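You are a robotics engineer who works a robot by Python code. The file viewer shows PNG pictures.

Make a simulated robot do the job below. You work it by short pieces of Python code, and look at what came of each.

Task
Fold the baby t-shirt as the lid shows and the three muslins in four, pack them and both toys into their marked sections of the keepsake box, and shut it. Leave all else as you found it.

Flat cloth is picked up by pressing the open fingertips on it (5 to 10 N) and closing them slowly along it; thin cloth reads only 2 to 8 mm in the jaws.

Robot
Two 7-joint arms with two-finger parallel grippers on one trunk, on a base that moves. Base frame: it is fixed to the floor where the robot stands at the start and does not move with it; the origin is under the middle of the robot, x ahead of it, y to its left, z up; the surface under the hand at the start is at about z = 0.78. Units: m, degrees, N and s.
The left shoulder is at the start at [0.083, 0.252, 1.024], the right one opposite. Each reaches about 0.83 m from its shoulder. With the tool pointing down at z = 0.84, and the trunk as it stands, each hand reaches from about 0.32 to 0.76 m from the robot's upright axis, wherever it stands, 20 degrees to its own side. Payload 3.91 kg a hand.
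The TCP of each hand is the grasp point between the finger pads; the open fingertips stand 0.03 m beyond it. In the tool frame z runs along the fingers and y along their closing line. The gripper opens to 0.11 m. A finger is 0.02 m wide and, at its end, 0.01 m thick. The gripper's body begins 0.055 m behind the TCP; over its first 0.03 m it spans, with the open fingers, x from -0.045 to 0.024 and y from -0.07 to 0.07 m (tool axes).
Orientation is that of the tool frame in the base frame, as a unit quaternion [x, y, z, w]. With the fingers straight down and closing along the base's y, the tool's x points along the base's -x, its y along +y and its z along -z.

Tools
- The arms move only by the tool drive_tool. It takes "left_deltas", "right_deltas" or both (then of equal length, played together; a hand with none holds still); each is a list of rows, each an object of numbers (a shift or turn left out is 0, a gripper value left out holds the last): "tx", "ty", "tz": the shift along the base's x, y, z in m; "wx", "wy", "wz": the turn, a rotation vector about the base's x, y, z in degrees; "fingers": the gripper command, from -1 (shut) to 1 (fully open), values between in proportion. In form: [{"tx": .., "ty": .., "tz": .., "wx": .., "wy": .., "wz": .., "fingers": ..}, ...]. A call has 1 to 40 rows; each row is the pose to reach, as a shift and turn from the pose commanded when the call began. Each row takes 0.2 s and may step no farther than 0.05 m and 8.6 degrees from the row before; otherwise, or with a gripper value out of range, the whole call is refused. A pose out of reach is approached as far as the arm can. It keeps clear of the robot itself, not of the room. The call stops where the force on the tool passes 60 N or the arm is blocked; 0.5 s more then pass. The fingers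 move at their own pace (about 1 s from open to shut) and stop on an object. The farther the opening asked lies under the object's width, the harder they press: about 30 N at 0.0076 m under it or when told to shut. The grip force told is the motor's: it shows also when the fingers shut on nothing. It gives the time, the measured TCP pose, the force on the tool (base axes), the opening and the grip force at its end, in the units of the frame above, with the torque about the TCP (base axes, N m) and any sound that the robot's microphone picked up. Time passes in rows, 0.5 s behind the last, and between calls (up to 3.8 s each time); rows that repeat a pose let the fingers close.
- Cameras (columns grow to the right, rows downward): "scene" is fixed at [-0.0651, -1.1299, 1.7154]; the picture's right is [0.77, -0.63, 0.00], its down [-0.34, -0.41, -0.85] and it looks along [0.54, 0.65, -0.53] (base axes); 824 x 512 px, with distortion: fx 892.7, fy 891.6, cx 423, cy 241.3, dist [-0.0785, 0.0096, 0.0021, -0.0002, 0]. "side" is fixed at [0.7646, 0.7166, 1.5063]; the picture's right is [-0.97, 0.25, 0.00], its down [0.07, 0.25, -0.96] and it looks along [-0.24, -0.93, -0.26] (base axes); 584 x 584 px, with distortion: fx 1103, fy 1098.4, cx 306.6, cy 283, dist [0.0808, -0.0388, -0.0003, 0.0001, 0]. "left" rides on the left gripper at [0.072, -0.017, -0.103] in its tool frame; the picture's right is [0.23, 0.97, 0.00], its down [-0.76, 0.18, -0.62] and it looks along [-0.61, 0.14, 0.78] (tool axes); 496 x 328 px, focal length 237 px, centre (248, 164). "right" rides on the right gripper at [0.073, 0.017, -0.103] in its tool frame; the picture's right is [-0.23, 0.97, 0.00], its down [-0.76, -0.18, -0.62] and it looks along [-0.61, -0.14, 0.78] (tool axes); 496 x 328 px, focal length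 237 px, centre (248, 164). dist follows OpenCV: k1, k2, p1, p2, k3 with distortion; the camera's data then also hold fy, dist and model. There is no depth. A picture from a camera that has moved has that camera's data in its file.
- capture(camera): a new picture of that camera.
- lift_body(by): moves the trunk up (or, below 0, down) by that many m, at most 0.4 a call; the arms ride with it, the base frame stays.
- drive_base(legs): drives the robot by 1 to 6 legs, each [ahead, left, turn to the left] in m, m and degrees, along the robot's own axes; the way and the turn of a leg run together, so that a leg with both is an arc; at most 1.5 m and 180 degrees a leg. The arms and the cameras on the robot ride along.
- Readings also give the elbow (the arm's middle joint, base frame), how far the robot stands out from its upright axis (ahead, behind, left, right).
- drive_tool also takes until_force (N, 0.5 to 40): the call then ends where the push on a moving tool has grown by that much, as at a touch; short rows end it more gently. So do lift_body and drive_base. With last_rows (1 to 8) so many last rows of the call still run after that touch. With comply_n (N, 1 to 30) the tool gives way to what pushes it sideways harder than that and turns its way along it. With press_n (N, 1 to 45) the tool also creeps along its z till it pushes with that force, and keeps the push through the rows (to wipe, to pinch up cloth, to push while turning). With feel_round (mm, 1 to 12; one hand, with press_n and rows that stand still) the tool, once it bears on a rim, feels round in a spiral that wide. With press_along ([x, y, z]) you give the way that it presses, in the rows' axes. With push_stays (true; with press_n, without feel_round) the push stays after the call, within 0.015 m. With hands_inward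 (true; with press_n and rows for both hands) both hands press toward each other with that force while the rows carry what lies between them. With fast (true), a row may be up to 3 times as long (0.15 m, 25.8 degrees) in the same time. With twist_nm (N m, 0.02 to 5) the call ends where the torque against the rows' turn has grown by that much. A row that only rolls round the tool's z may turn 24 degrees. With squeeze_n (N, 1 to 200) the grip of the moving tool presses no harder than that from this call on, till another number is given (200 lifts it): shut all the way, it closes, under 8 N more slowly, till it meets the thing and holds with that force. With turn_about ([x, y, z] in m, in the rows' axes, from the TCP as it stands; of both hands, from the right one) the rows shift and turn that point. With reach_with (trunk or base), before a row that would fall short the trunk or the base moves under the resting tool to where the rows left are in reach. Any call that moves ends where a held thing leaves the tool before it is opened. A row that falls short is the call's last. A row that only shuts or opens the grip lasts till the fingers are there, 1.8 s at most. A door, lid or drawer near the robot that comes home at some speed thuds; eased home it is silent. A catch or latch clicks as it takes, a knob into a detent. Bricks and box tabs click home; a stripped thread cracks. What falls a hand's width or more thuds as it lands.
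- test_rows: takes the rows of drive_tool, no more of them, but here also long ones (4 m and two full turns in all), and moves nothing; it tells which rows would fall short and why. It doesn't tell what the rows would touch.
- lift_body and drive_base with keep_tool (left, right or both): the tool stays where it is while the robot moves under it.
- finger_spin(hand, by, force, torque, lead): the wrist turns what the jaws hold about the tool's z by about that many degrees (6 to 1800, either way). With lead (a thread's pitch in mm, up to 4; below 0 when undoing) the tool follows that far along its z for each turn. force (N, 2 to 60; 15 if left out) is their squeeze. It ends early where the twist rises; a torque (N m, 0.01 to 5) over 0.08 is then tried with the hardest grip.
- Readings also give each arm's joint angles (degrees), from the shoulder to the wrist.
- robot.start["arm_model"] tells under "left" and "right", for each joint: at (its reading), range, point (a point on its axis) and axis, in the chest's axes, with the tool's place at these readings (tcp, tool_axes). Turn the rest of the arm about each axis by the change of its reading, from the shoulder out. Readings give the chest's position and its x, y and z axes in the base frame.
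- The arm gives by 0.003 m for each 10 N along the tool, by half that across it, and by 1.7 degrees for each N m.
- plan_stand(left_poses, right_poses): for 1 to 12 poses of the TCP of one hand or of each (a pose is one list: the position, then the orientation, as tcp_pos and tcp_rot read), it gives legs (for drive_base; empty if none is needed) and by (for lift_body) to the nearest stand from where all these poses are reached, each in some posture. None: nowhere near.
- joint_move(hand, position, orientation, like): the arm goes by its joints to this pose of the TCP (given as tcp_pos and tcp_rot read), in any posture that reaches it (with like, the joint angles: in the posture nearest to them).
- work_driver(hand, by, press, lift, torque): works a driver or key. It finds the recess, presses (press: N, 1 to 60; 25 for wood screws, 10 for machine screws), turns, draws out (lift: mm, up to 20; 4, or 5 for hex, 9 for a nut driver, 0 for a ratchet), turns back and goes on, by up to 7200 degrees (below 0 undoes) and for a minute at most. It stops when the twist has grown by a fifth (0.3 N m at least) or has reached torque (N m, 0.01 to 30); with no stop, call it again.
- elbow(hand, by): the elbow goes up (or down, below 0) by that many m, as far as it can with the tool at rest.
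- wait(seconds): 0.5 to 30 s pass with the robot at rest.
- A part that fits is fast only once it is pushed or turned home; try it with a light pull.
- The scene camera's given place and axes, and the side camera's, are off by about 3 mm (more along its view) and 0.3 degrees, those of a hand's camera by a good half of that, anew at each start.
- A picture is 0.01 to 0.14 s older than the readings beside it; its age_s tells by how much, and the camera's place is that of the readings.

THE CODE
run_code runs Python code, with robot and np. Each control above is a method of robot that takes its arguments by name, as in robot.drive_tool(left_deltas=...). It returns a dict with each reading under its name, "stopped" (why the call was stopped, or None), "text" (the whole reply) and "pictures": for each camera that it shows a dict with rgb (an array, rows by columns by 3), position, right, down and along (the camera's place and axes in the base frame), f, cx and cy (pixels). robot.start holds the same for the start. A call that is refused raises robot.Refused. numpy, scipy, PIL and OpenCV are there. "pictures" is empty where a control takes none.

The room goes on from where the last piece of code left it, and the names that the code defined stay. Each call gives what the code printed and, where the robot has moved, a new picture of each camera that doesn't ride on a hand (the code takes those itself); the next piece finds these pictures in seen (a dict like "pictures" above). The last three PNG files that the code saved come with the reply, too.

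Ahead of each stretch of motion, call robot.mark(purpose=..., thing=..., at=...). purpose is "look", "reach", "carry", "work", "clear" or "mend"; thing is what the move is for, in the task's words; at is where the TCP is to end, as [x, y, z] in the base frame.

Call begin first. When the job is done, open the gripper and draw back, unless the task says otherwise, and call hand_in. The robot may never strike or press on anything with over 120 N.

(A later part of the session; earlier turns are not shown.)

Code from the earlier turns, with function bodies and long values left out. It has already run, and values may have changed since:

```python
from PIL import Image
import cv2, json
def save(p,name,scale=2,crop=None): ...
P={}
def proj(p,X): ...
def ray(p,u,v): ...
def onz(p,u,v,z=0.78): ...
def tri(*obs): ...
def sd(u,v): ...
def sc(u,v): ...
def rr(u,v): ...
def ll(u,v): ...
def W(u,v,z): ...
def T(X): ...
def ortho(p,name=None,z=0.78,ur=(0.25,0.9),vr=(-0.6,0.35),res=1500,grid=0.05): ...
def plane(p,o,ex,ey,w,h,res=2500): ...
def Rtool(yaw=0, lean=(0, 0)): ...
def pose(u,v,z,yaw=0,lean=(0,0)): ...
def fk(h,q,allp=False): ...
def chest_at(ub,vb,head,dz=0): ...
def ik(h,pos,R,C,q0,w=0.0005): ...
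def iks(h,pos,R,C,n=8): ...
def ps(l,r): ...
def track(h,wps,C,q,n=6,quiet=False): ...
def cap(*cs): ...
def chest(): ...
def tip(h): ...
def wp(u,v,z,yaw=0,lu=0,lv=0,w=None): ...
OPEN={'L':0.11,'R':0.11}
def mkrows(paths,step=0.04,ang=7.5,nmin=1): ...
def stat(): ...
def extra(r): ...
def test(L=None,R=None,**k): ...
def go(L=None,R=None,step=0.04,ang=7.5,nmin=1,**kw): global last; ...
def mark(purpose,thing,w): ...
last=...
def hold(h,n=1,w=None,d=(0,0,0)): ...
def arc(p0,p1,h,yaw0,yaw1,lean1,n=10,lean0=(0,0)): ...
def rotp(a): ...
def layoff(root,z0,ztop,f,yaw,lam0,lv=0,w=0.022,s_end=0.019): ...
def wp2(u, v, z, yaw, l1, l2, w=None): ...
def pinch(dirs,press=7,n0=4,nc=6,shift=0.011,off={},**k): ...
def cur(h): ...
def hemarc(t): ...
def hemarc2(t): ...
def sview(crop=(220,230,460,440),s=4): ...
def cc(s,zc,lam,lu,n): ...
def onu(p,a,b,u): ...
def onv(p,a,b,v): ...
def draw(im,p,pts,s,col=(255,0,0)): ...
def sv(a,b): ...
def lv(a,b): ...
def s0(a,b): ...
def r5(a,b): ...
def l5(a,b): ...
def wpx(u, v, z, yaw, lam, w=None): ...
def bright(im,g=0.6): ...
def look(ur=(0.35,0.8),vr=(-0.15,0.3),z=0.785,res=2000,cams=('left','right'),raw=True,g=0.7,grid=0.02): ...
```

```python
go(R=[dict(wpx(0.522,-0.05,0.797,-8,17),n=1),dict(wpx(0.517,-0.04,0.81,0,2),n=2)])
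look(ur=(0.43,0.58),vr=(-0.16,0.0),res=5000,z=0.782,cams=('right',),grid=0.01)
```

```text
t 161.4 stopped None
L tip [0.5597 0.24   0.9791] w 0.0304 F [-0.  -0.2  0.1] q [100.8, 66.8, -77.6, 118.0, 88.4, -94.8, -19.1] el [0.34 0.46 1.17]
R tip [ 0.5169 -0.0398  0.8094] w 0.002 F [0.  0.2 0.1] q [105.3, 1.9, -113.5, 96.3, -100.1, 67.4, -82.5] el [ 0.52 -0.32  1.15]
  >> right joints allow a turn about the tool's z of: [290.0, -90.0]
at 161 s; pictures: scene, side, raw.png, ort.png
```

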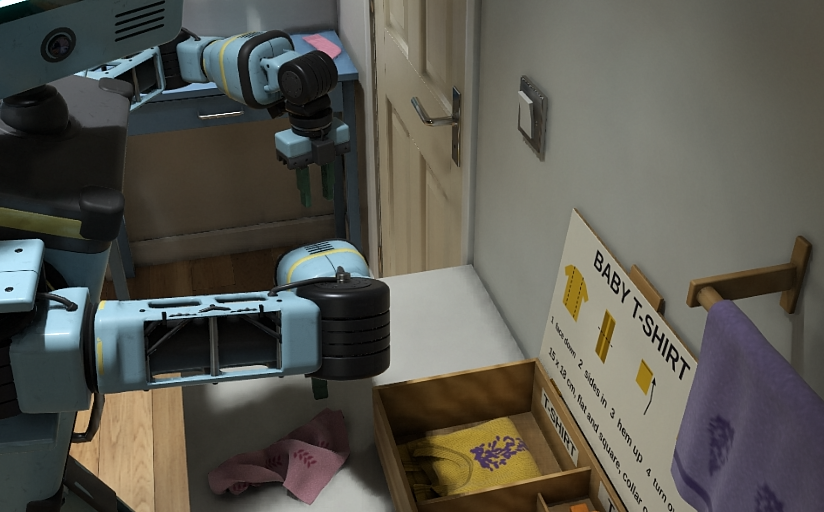

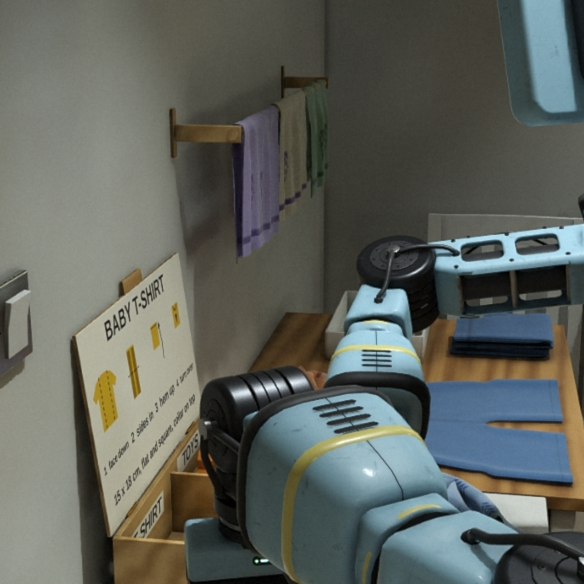

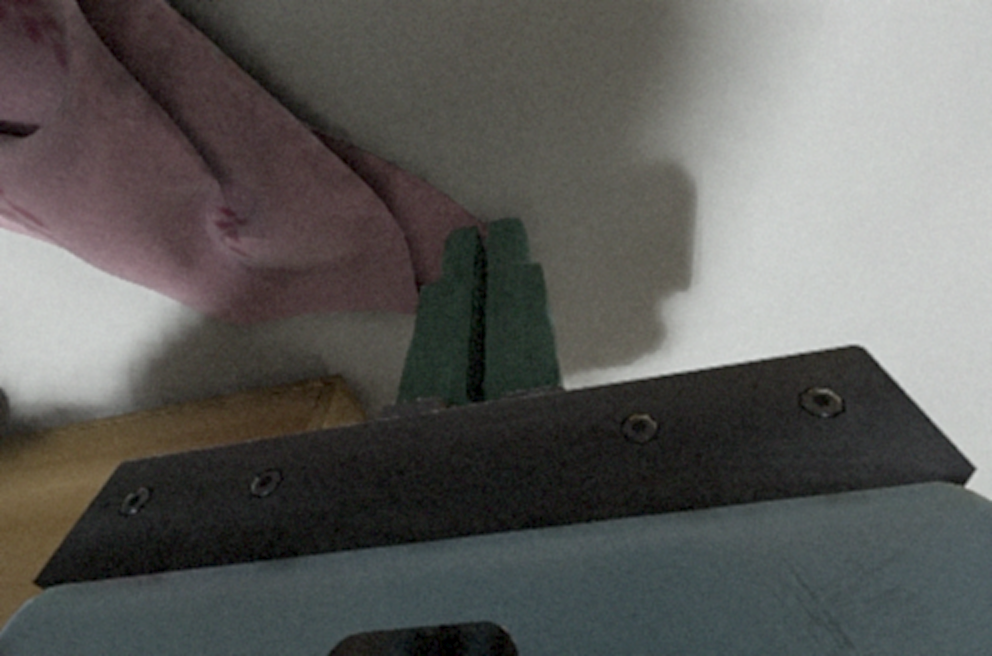

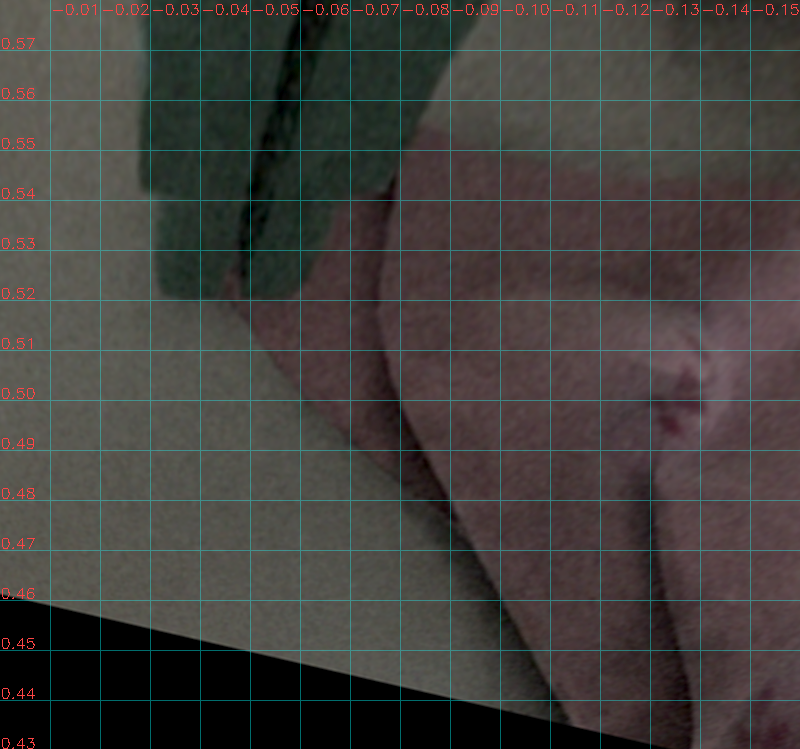

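```python
go(R=[dict(wp(0.522,-0.055,0.797,0,0,5),n=1),dict(wp(0.523,-0.0565,0.786,0,0,5),n=2)])
go(R=[hold('R',3),hold('R',1,None,(0,-0.002,0)),hold('R',4,0.022,(0,-0.0105,0)),hold('R',1,0.022,(0,-0.0105,0))],press_n=3,press_along=[0,0,-1])
print(T(last['right_wrist_torque']))
look(ur=(0.43,0.58),vr=(-0.16,0.0),res=5000,z=0.782,cams=('right',),grid=0.01)
```

```text
t 162.4 stopped None
L tip [0.5597 0.2399 0.9792] w 0.0304 F [-0.1 -0.3  0.1] q [100.8, 66.8, -77.6, 118.0, 88.4, -94.8, -19.1] el [0.34 0.46 1.17]
R tip [ 0.5237 -0.0572  0.7856] w 0.002 F [ 0.2 -0.2  0.5] q [103.5, 0.4, -115.7, 91.4, -98.5, 69.5, -85.8] el [ 0.51 -0.32  1.14]
  >> right joints allow a turn about the tool's z of: [290.0, -80.0]
t 164.4 stopped None
L tip [0.5595 0.24   0.9791] w 0.0304 F [-0.1 -0.2  0. ] q [100.8, 66.8, -77.6, 118.0, 88.4, -94.8, -19.1] el [0.34 0.46 1.17]
R tip [ 0.5232 -0.0665  0.7844] w 0.022 F [0.6 0.8 3.4] q [103.6, 2.0, -116.1, 93.0, -99.2, 69.0, -85.4] el [ 0.51 -0.32  1.14]
  >> right joints allow a turn about the tool's z of: [290.0, -80.0]
[ 0.06466297  0.07428796 -0.01      ]
at 164 s; pictures: scene, side, raw.png, ort.png
```

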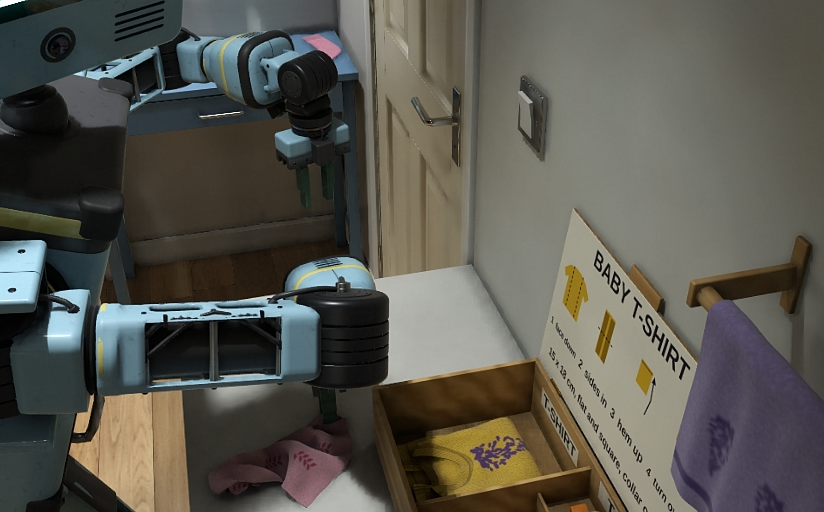

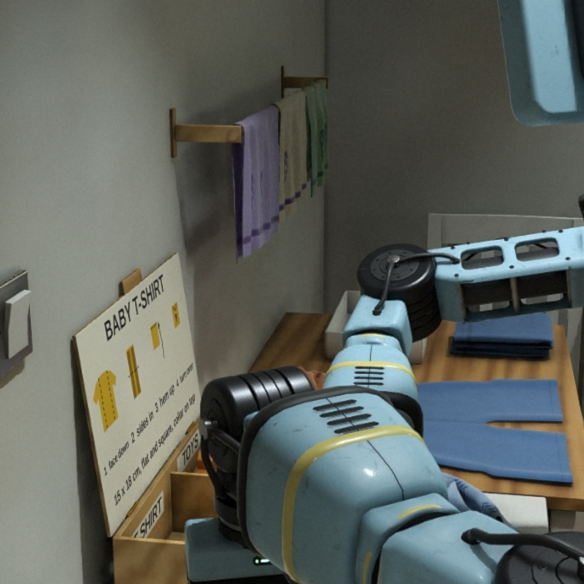

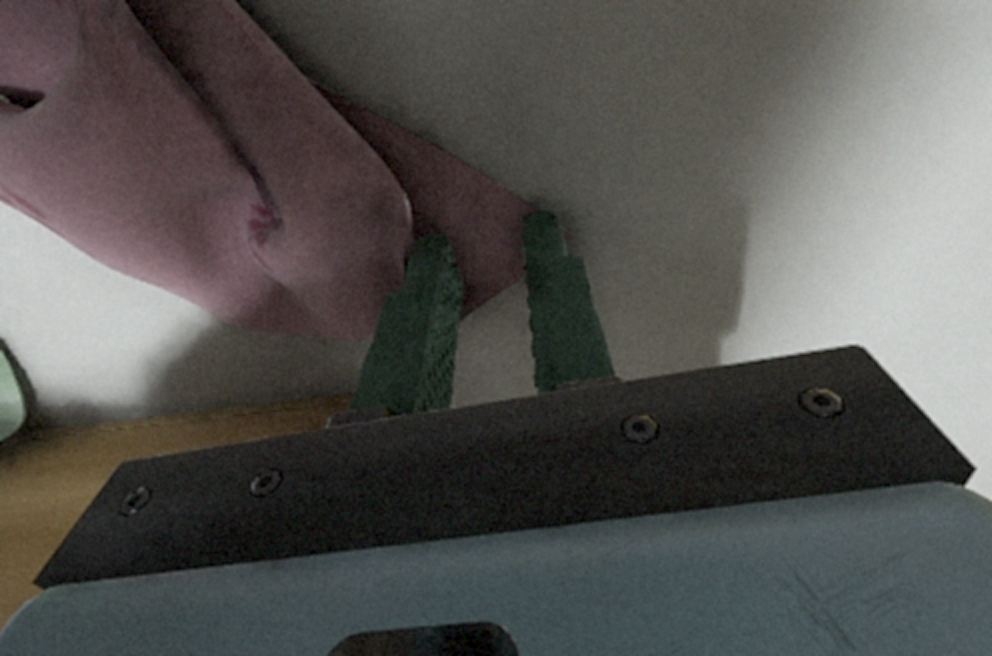

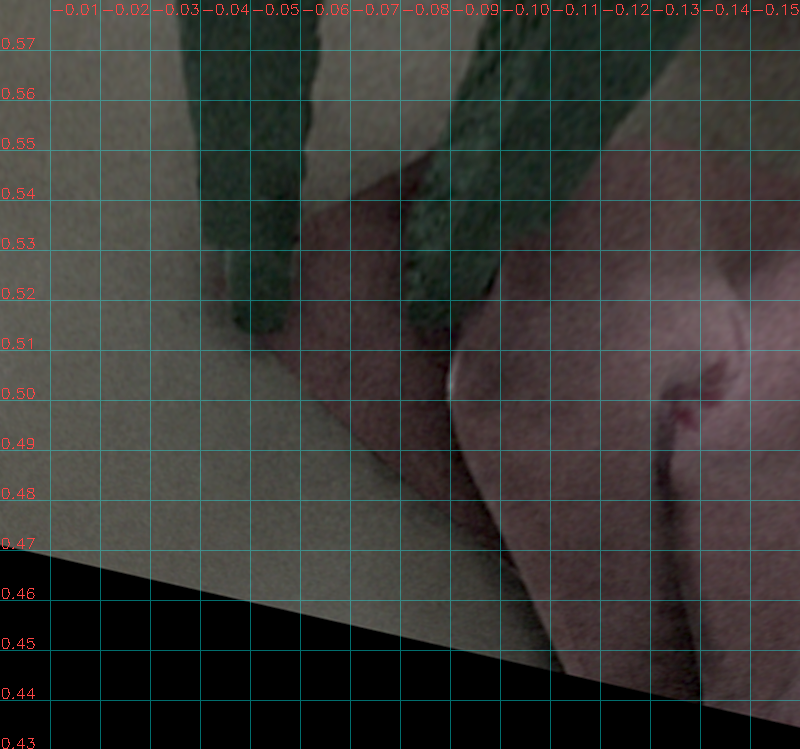

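```python
def pinchw(ws,dirs,press=7,n0=3,nc=6,shift=0.010):
    # ws: hand -> waypoint held while pressing
    kw={}
    for h,w_ in ws.items():
        d=np.array([0,0] if dirs.get(h) is None else dirs[h],float)*shift;w0=OPEN[h]
        p=[dict(w_,w=None,n=1),dict(w_,w=None,n=n0)]
        for i in range(1,nc+3):
            s=min(1,i/nc);ww=w0*(1-np.clip((i-1)/nc,0,1))
            p.append(dict(w_,p=w_['p']+W(d[0]*s,d[1]*s,0),w=ww,n=1))
        kw[h]=p
    return go(**kw,press_n=press,press_along=[0,0,-1])
t=tip('R')
pinchw({'R':wp(t[0],t[1],t[2]-0.0015,0,0,0)},{'R':(0,-1)},press=7,shift=0.008)
cap('right');Image.fromarray(bright(cv2.resize(P['right']['rgb'],(992,656)))).save('r0.png')
```

```text
t 167.4 stopped None
L tip [0.5594 0.2401 0.979 ] w 0.0304 F [-0.1 -0.   0.1] q [100.8, 66.8, -77.6, 118.0, 88.4, -94.8, -19.1] el [0.34 0.46 1.17]
R tip [ 0.5235 -0.0746  0.7809] w 0.0 F [0.2 0.7 5.8] q [103.1, 6.8, -115.5, 96.5, -100.9, 64.9, -86.3] el [ 0.51 -0.35  1.14]
  >> left_mean force: [-0.09, -0.01, 0.1]
  >> right_mean force: [0.34, 0.19, 7.05]
  >> right joints allow a turn about the tool's z of: [300.0, -80.0]
at 167 s; pictures: scene, side, r0.png
```

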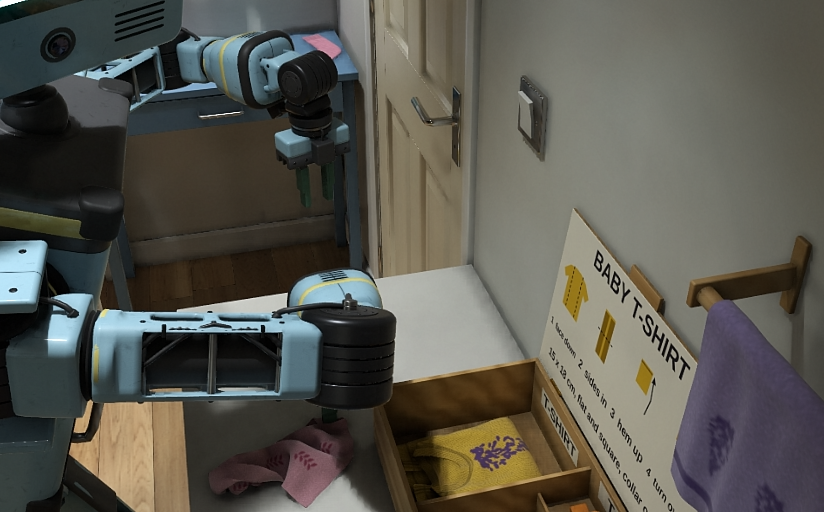

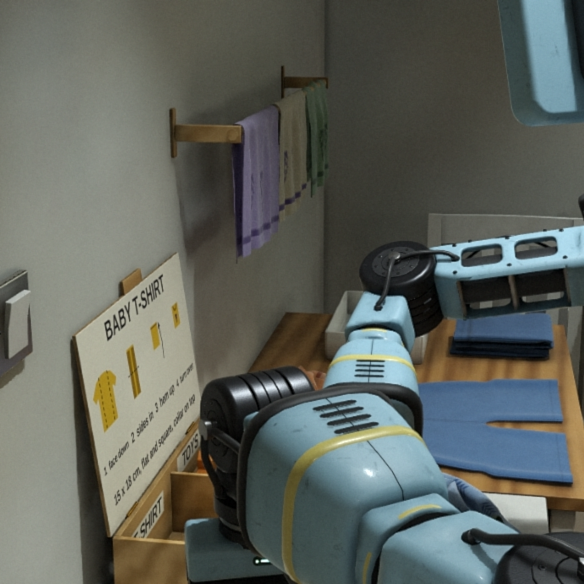

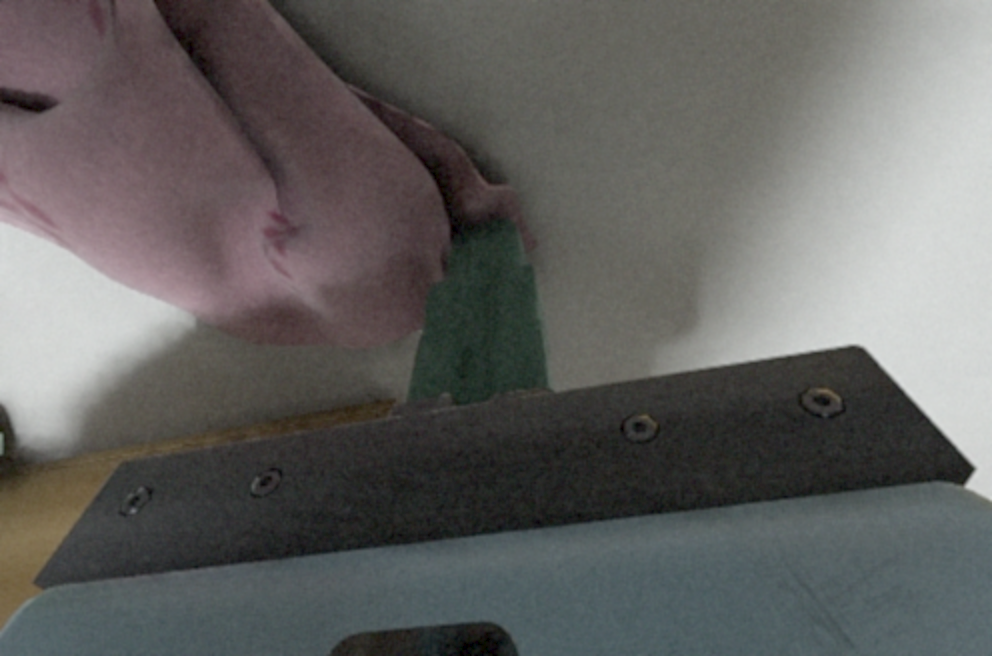

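```python
mark('carry','pink muslin',wp(0.52,0.0,1.1,0))
go(R=[dict(wp(0.523,-0.066,0.825,0),n=3)])
cap('right');Image.fromarray(bright(cv2.resize(P['right']['rgb'],(992,656)))).save('r0.png')
```

```text
t 168.4 stopped None
L tip [0.5595 0.24   0.9792] w 0.0304 F [-0.1  0.   0.1] q [100.8, 66.8, -77.6, 118.0, 88.4, -94.8, -19.1] el [0.34 0.46 1.17]
R tip [ 0.5223 -0.0663  0.8254] w 0.0 F [ 0.3 -0.3  0.4] q [107.1, 6.5, -112.4, 99.4, -97.5, 68.8, -85.0] el [ 0.52 -0.35  1.16]
  >> right joints allow a turn about the tool's z of: [280.0, -80.0]
at 168 s; pictures: scene, side, r0.png
```

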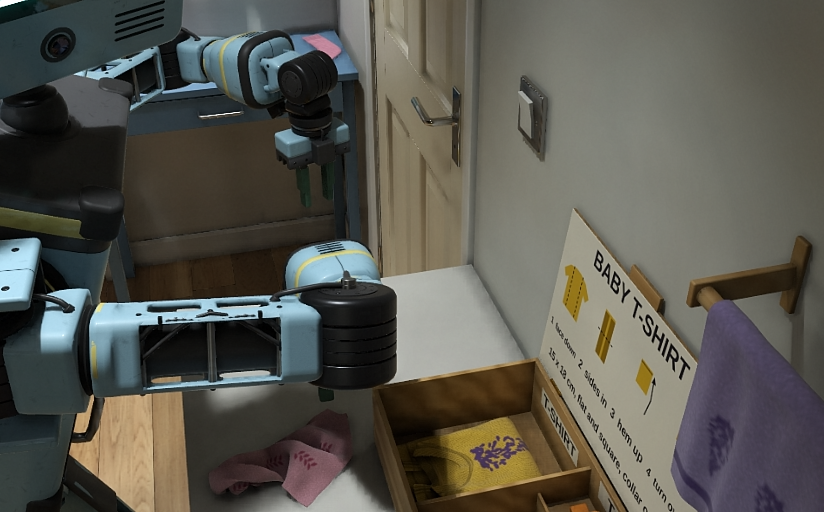

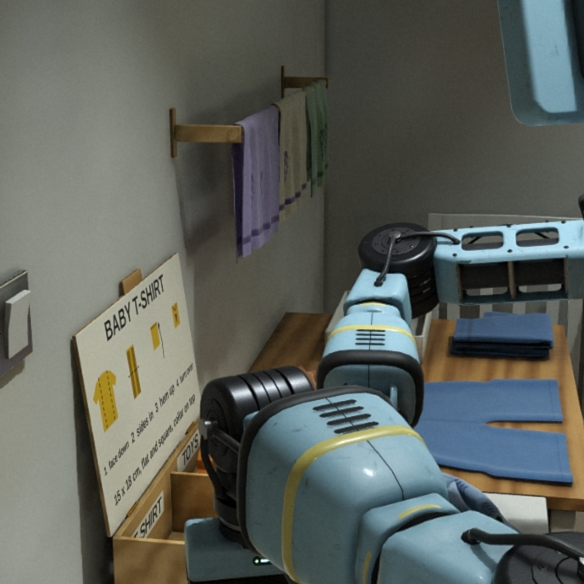

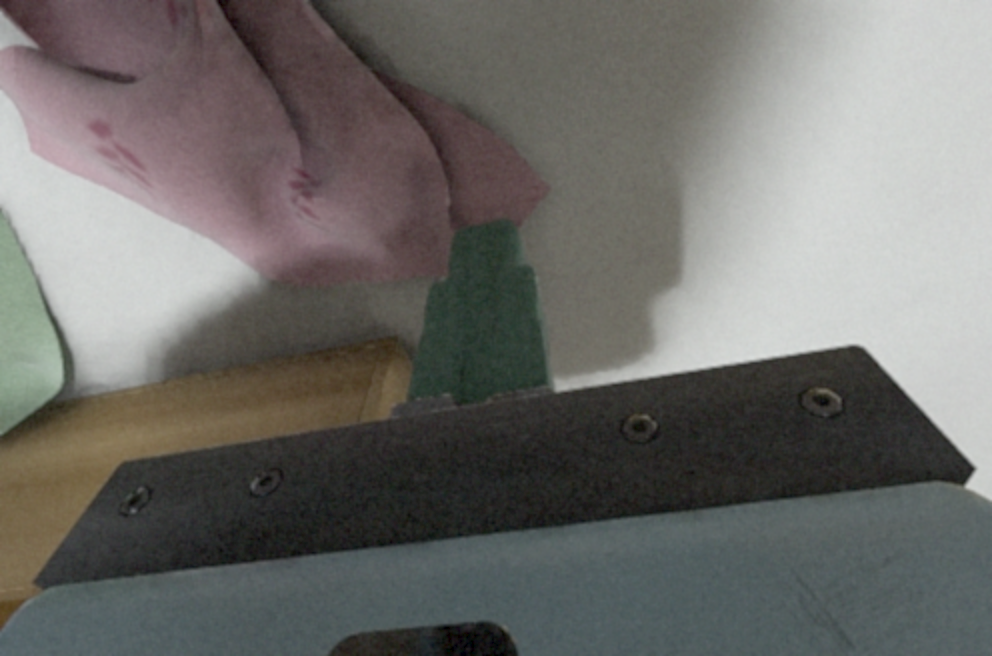

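```python
ortho(P['right'],'ort.png',ur=(0.43,0.58),vr=(-0.16,0.0),res=5000,z=0.782,grid=0.01)
Image.fromarray(bright(np.array(Image.open('ort.png')))).save('ort.png')
sview(crop=(200,390,380,512),s=6)
```

```text
at 168 s; pictures: ort.png, s.png
```

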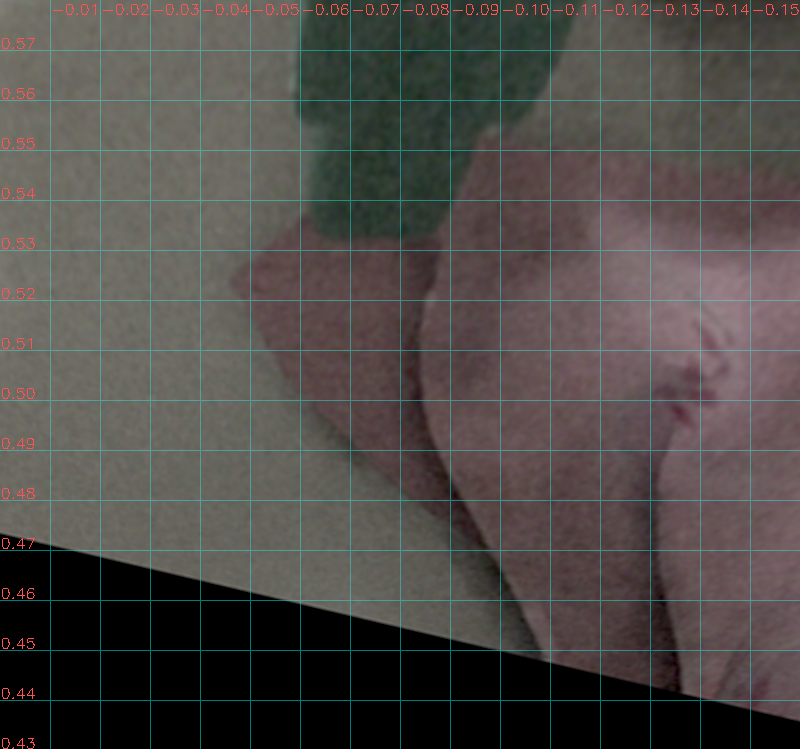

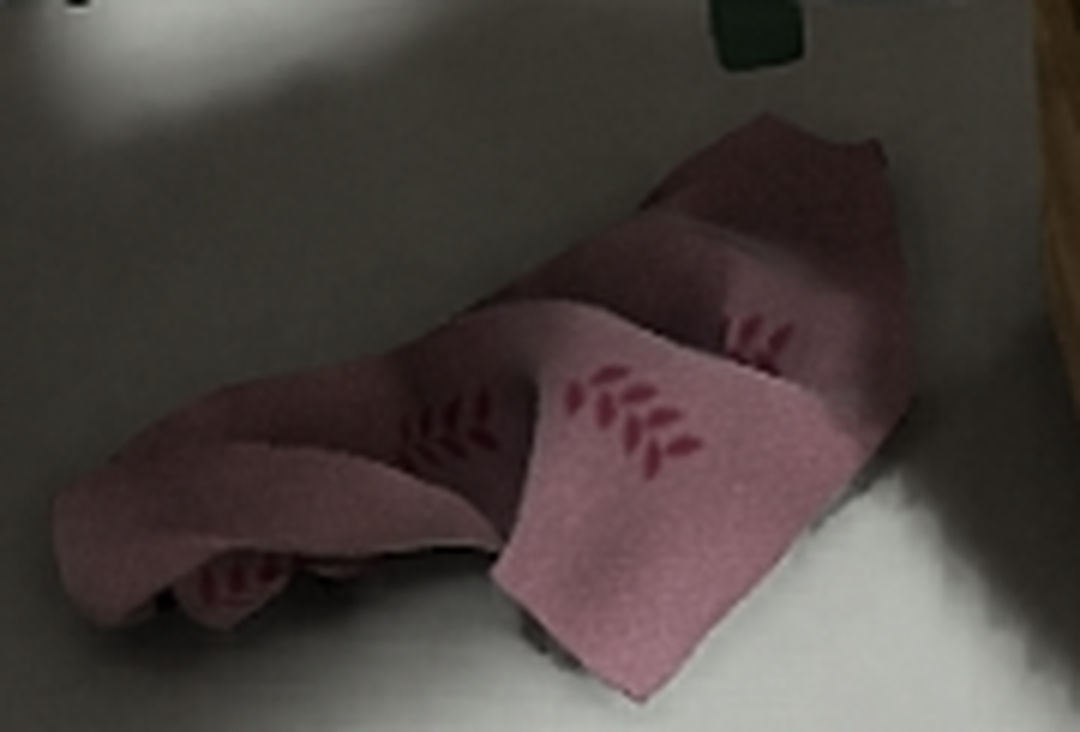

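```python
print(T(onz(P['scene'],200+645/6,390+700/6,0.783)),T(onz(P['scene'],200+770/6,390+113/6,0.783)))
Rp=[wp(0.50,-0.15,0.865,0,w=0.02),wp(0.46,-0.215,0.85,0,w=0.038)]
Lp=[wp(0.53,0.1,0.92,-30,w=0.015),wp(0.505,-0.03,0.83,0,w=0.004)]
mark('reach','pink muslin',wp(0.47,-0.21,0.785,0))
test(L=Lp,R=Rp);go(L=Lp,R=Rp)
cap('left','right')
Image.fromarray(bright(np.hstack([ortho(P['left'],ur=(0.43,0.59),vr=(-0.16,0.0),res=5000,z=0.782,grid=0.01),ortho(P['right'],ur=(0.40,0.56),vr=(-0.28,-0.12),res=5000,z=0.782,grid=0.01)]))).save('ort.png')
Image.fromarray(bright(np.hstack([cv2.resize(P[c]['rgb'],(992,656),interpolation=cv2.INTER_CUBIC) for c in ('left','right')]))).save('raw.png')
```

```text
[ 0.46899058 -0.22754047  0.783     ] [ 0.52669372 -0.04647393  0.783     ]
11 rows: every row is in reach
t 171.6 stopped None
L tip [ 0.5044 -0.0302  0.83  ] w 0.0031 F [-0.   0.3 -0.1] q [83.9, 24.8, -87.6, 113.7, 64.5, -91.4, 88.4] el [0.47 0.28 1.06]
R tip [ 0.4605 -0.2156  0.8496] w 0.0378 F [ 0.  -0.3  0.2] q [112.9, 33.0, -118.5, 129.5, -106.2, 67.7, -81.5] el [ 0.48 -0.5   1.19]
  >> left joints allow a turn about the tool's z of: [270.0, -100.0]
  >> right joints allow a turn about the tool's z of: [260.0, -100.0]
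Traceback (most recent call last):
  File "code74", line 8, in <module>
    Image.fromarray(bright(np.hstack([ortho(P['left'],ur=(0.43,0.59),vr=(-0.16,0.0),res=5000,z=0.782,grid=0.01),ortho(P['right'],ur=(0.40,0.56),vr=(-0.28,-0.12),res=5000,z=0.782,grid=0.01)]))).save('ort.png')
                           ~~~~~~~~~^^^^^^^^^^^^^^^^^^^^^^^^^^^^^^^^^^^^^^^^^^^^^^^^^^^^^^^^^^^^^^^^^^^^^^^^^^^^^^^^^^^^^^^^^^^^^^^^^^^^^^^^^^^^^^^^^^^^^^^^^^^^^^^^^^^^^^^^^^^^^^^^^^^^^^^^^^
ValueError: all the input array dimensions except for the concatenation axis must match exactly, but along dimension 0, the array at index 0 has size 799 and the array at index 1 has size 800
at 172 s; pictures: scene, side
```

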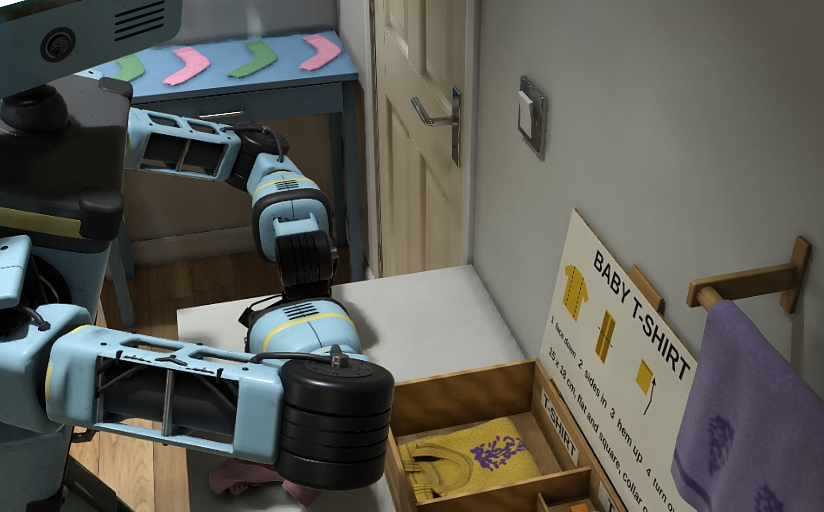

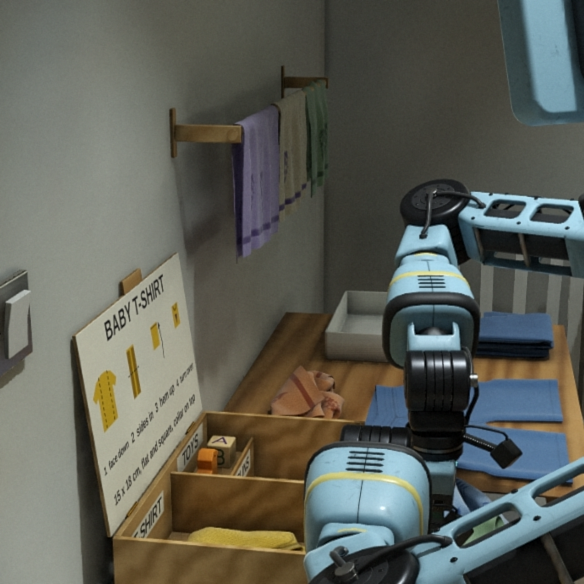

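```python
def close(cs,half=0.08,z=0.782,res=5000,grid=0.01):
    # cs: camera -> (u,v) centre
    cap(*cs);ims=[]
    for c,(u,v) in cs.items():
        u=round(u,2);v=round(v,2);n=int(2*half*res)-2
        ims.append(ortho(P[c],ur=(u-half,u+half),vr=(v-half,v+half),res=res,z=z,grid=grid)[:n,:n])
    hc=[c for c in cs if c in('left','right')]
    if hc: Image.fromarray(bright(np.hstack([cv2.resize(P[c]['rgb'],(992,656),interpolation=cv2.INTER_CUBIC) for c in hc]))).save('raw.png')
    Image.fromarray(bright(np.hstack(ims))).save('ort.png')
close({'left':(0.51,-0.08),'right':(0.48,-0.2)})
```

```text
at 172 s; pictures: raw.png, ort.png
```

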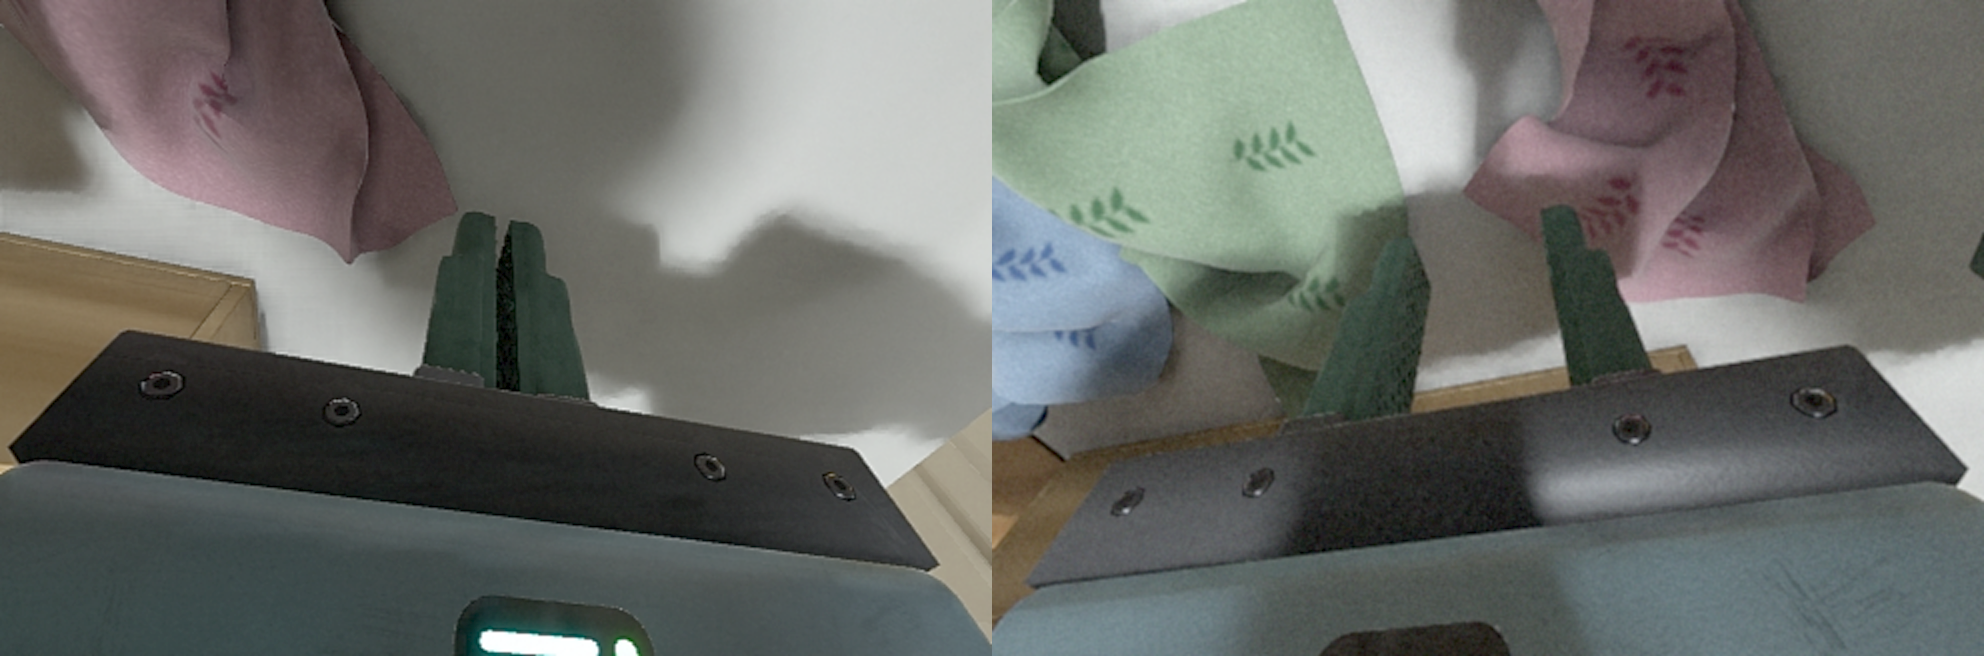

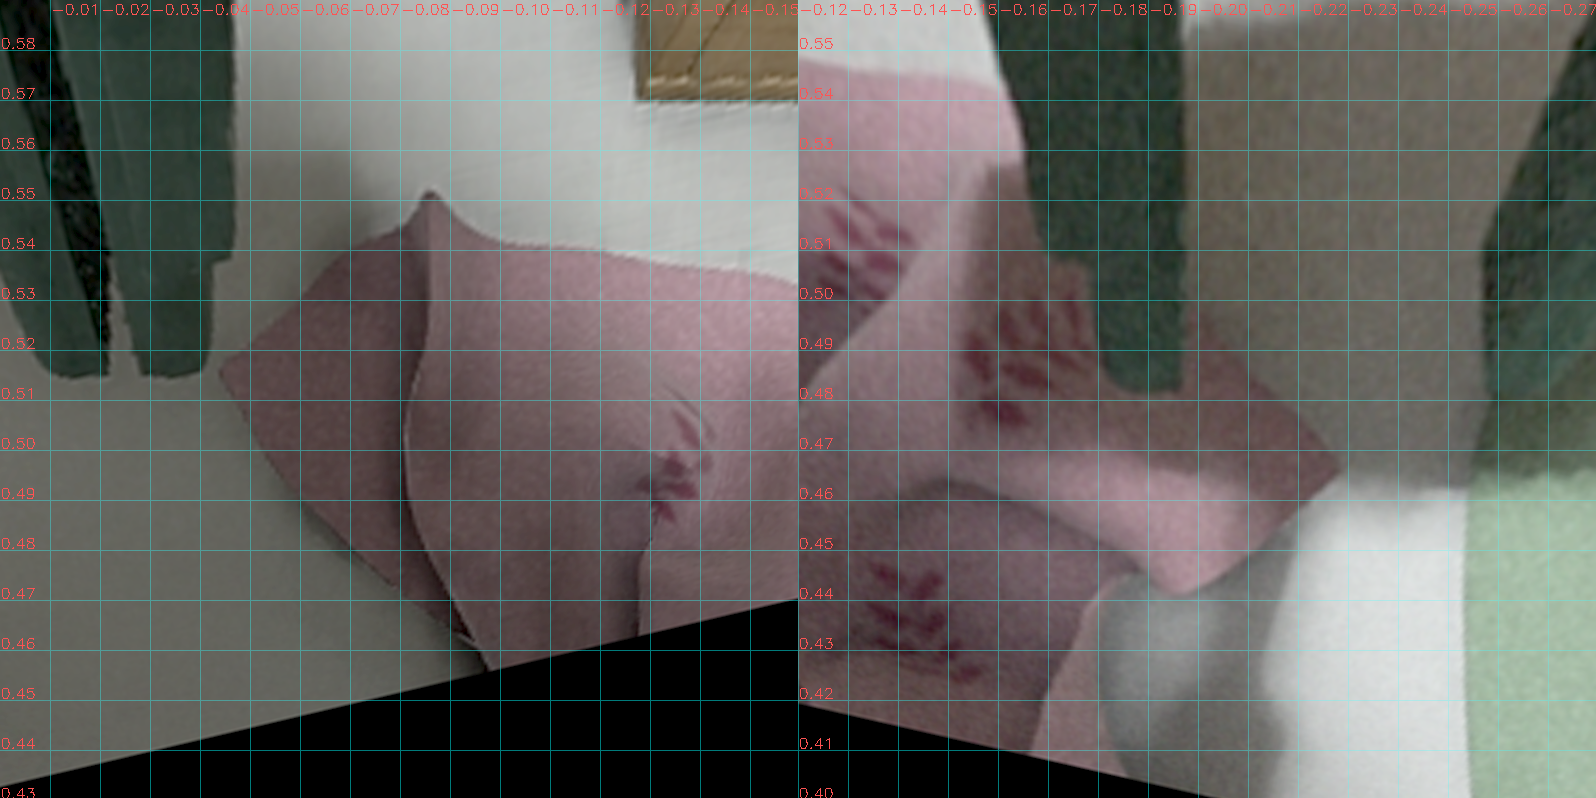

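```python
Lg=wp(0.515,-0.056,0.786,-5,0,5,w=0.004);Rg=wp(0.472,-0.198,0.787,-3,-7,0,w=0.038)
go(L=[wp(0.513,-0.052,0.805,-5,0,5),dict(Lg,n=3)],R=[wp(0.47,-0.201,0.815,-3,-7,0),dict(Rg,n=3)])
print('tq',T(last['right_wrist_torque']).round(3),T(last['left_wrist_torque']).round(3))
go(L=[hold('L',4)],R=[hold('R',4)],press_n=6,press_along=[0,0,-1])
print('tq',T(last['right_wrist_torque']).round(3),T(last['left_wrist_torque']).round(3))
close({'left':(0.51,-0.08),'right':(0.48,-0.2)})
```

```text
t 173.1 stopped None
L tip [ 0.515  -0.0559  0.7862] w 0.0031 F [0.3 0.3 0. ] q [79.8, 22.8, -89.1, 106.6, 60.4, -82.7, 79.5] el [0.46 0.27 1.03]
R tip [ 0.4717 -0.198   0.7872] w 0.0378 F [0.5 0.  0.2] q [104.6, 26.9, -122.8, 124.5, -123.8, 67.1, -68.9] el [ 0.49 -0.47  1.15]
  >> left joints allow a turn about the tool's z of: [260.0, -130.0]
  >> right joints allow a turn about the tool's z of: [300.0, -120.0]
tq [-0.007  0.085  0.   ] [-0.025  0.054 -0.01 ]
t 174.0 stopped None
L tip [ 0.5154 -0.0562  0.7804] w 0.0033 F [-0.1  1.4  7.4] q [79.4, 22.6, -89.2, 106.1, 60.0, -82.5, 79.3] el [0.46 0.26 1.03]
R tip [ 0.4717 -0.1977  0.7814] w 0.0376 F [ 0.6 -1.5  7.4] q [104.1, 26.9, -122.9, 124.1, -124.3, 66.8, -69.0] el [ 0.49 -0.47  1.14]
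  >> left_mean force: [0.4, 0.61, 3.46]
  >> right_mean force: [0.06, -0.65, 3.31]
  >> left joints allow a turn about the tool's z of: [260.0, -130.0]
  >> right joints allow a turn about the tool's z of: [300.0, -120.0]
tq [0.097 0.1   0.   ] [0.068 0.021 0.   ]
at 174 s; pictures: scene, side, raw.png, ort.png
```

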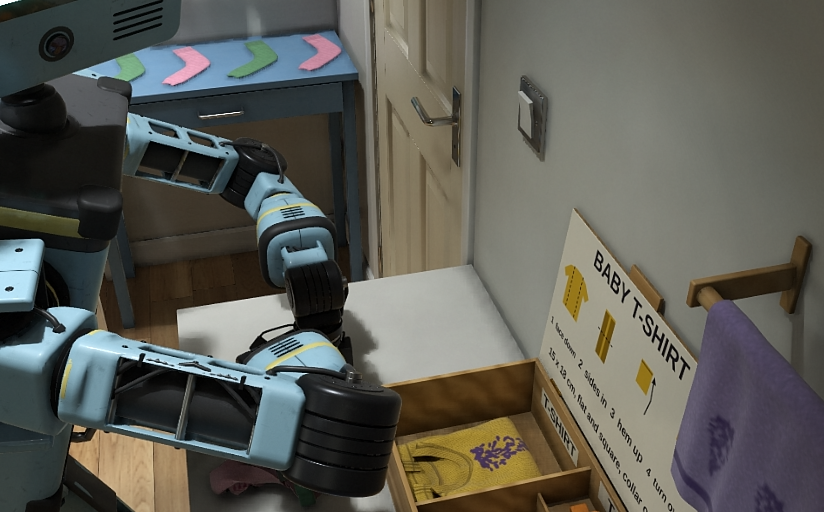

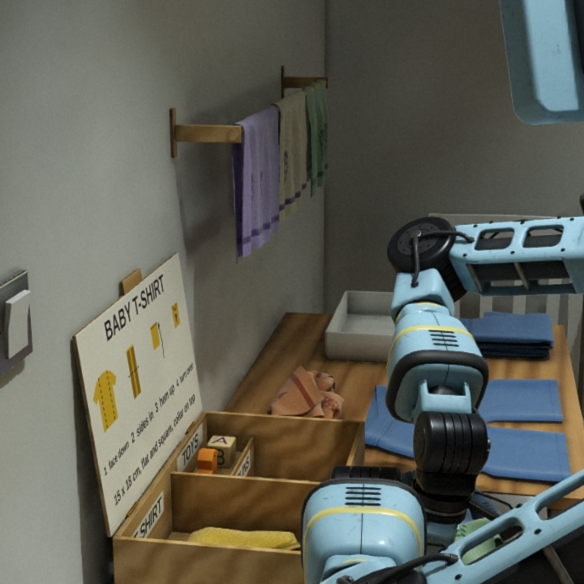

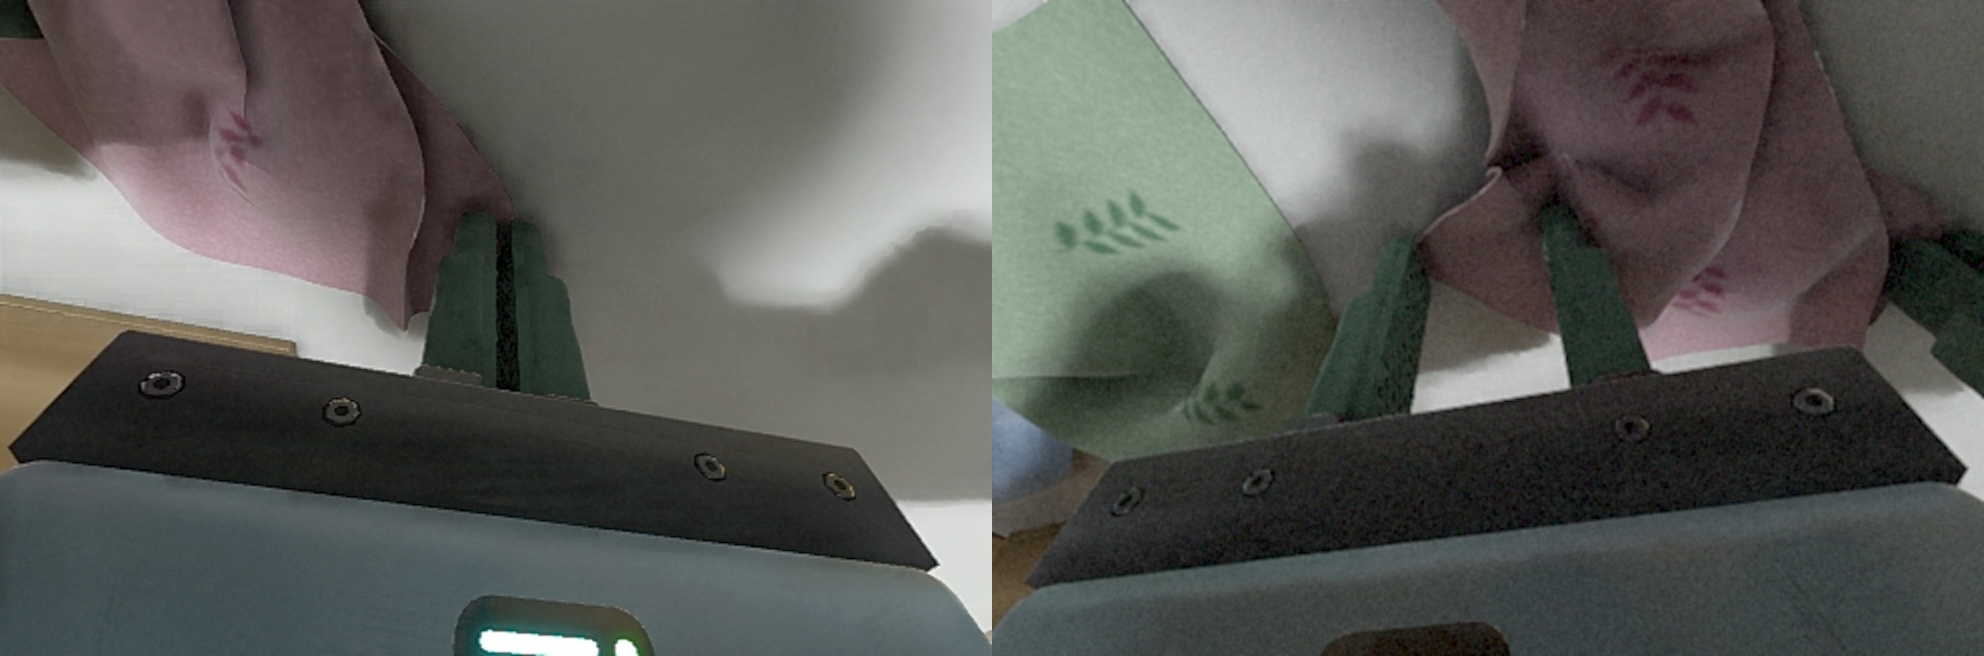

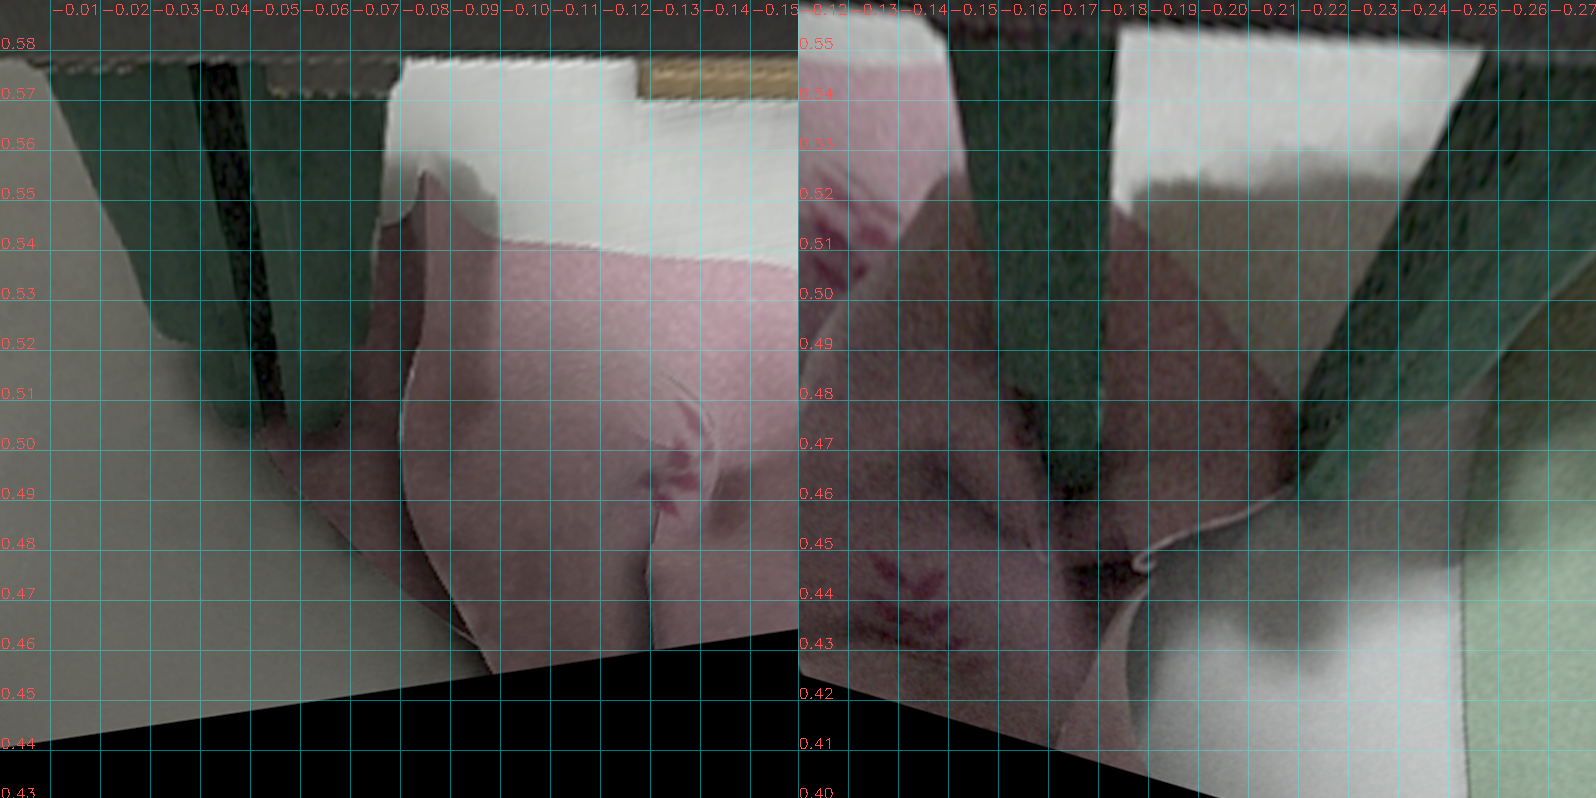

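```python
p_,_=cur('R');t=tip('R')
pinchw({'R':wp(t[0],t[1]+0.002,t[2]-0.002,-3,-7,-1.0)},{'R':(0.05,1)},press=7,n0=2,nc=7,shift=0.012)
close({'right':(0.48,-0.2)})
```

```text
t 181.4 stopped None
L tip [ 0.5154 -0.0562  0.7809] w 0.0033 F [0.1 1.3 6. ] q [79.5, 22.6, -89.3, 106.2, 60.0, -82.5, 79.3] el [0.46 0.26 1.03]
R tip [ 0.4718 -0.184   0.7816] w 0.0044 F [-1.  -1.   7.3] q [103.5, 25.4, -121.7, 123.0, -123.3, 66.4, -69.1] el [ 0.49 -0.46  1.14]
  >> left_mean force: [0.55, 1.12, 6.08]
  >> right_mean force: [-1.33, -0.49, 7.39]
  >> right joints allow a turn about the tool's z of: [290.0, -120.0]
at 181 s; pictures: scene, side, raw.png, ort.png
```

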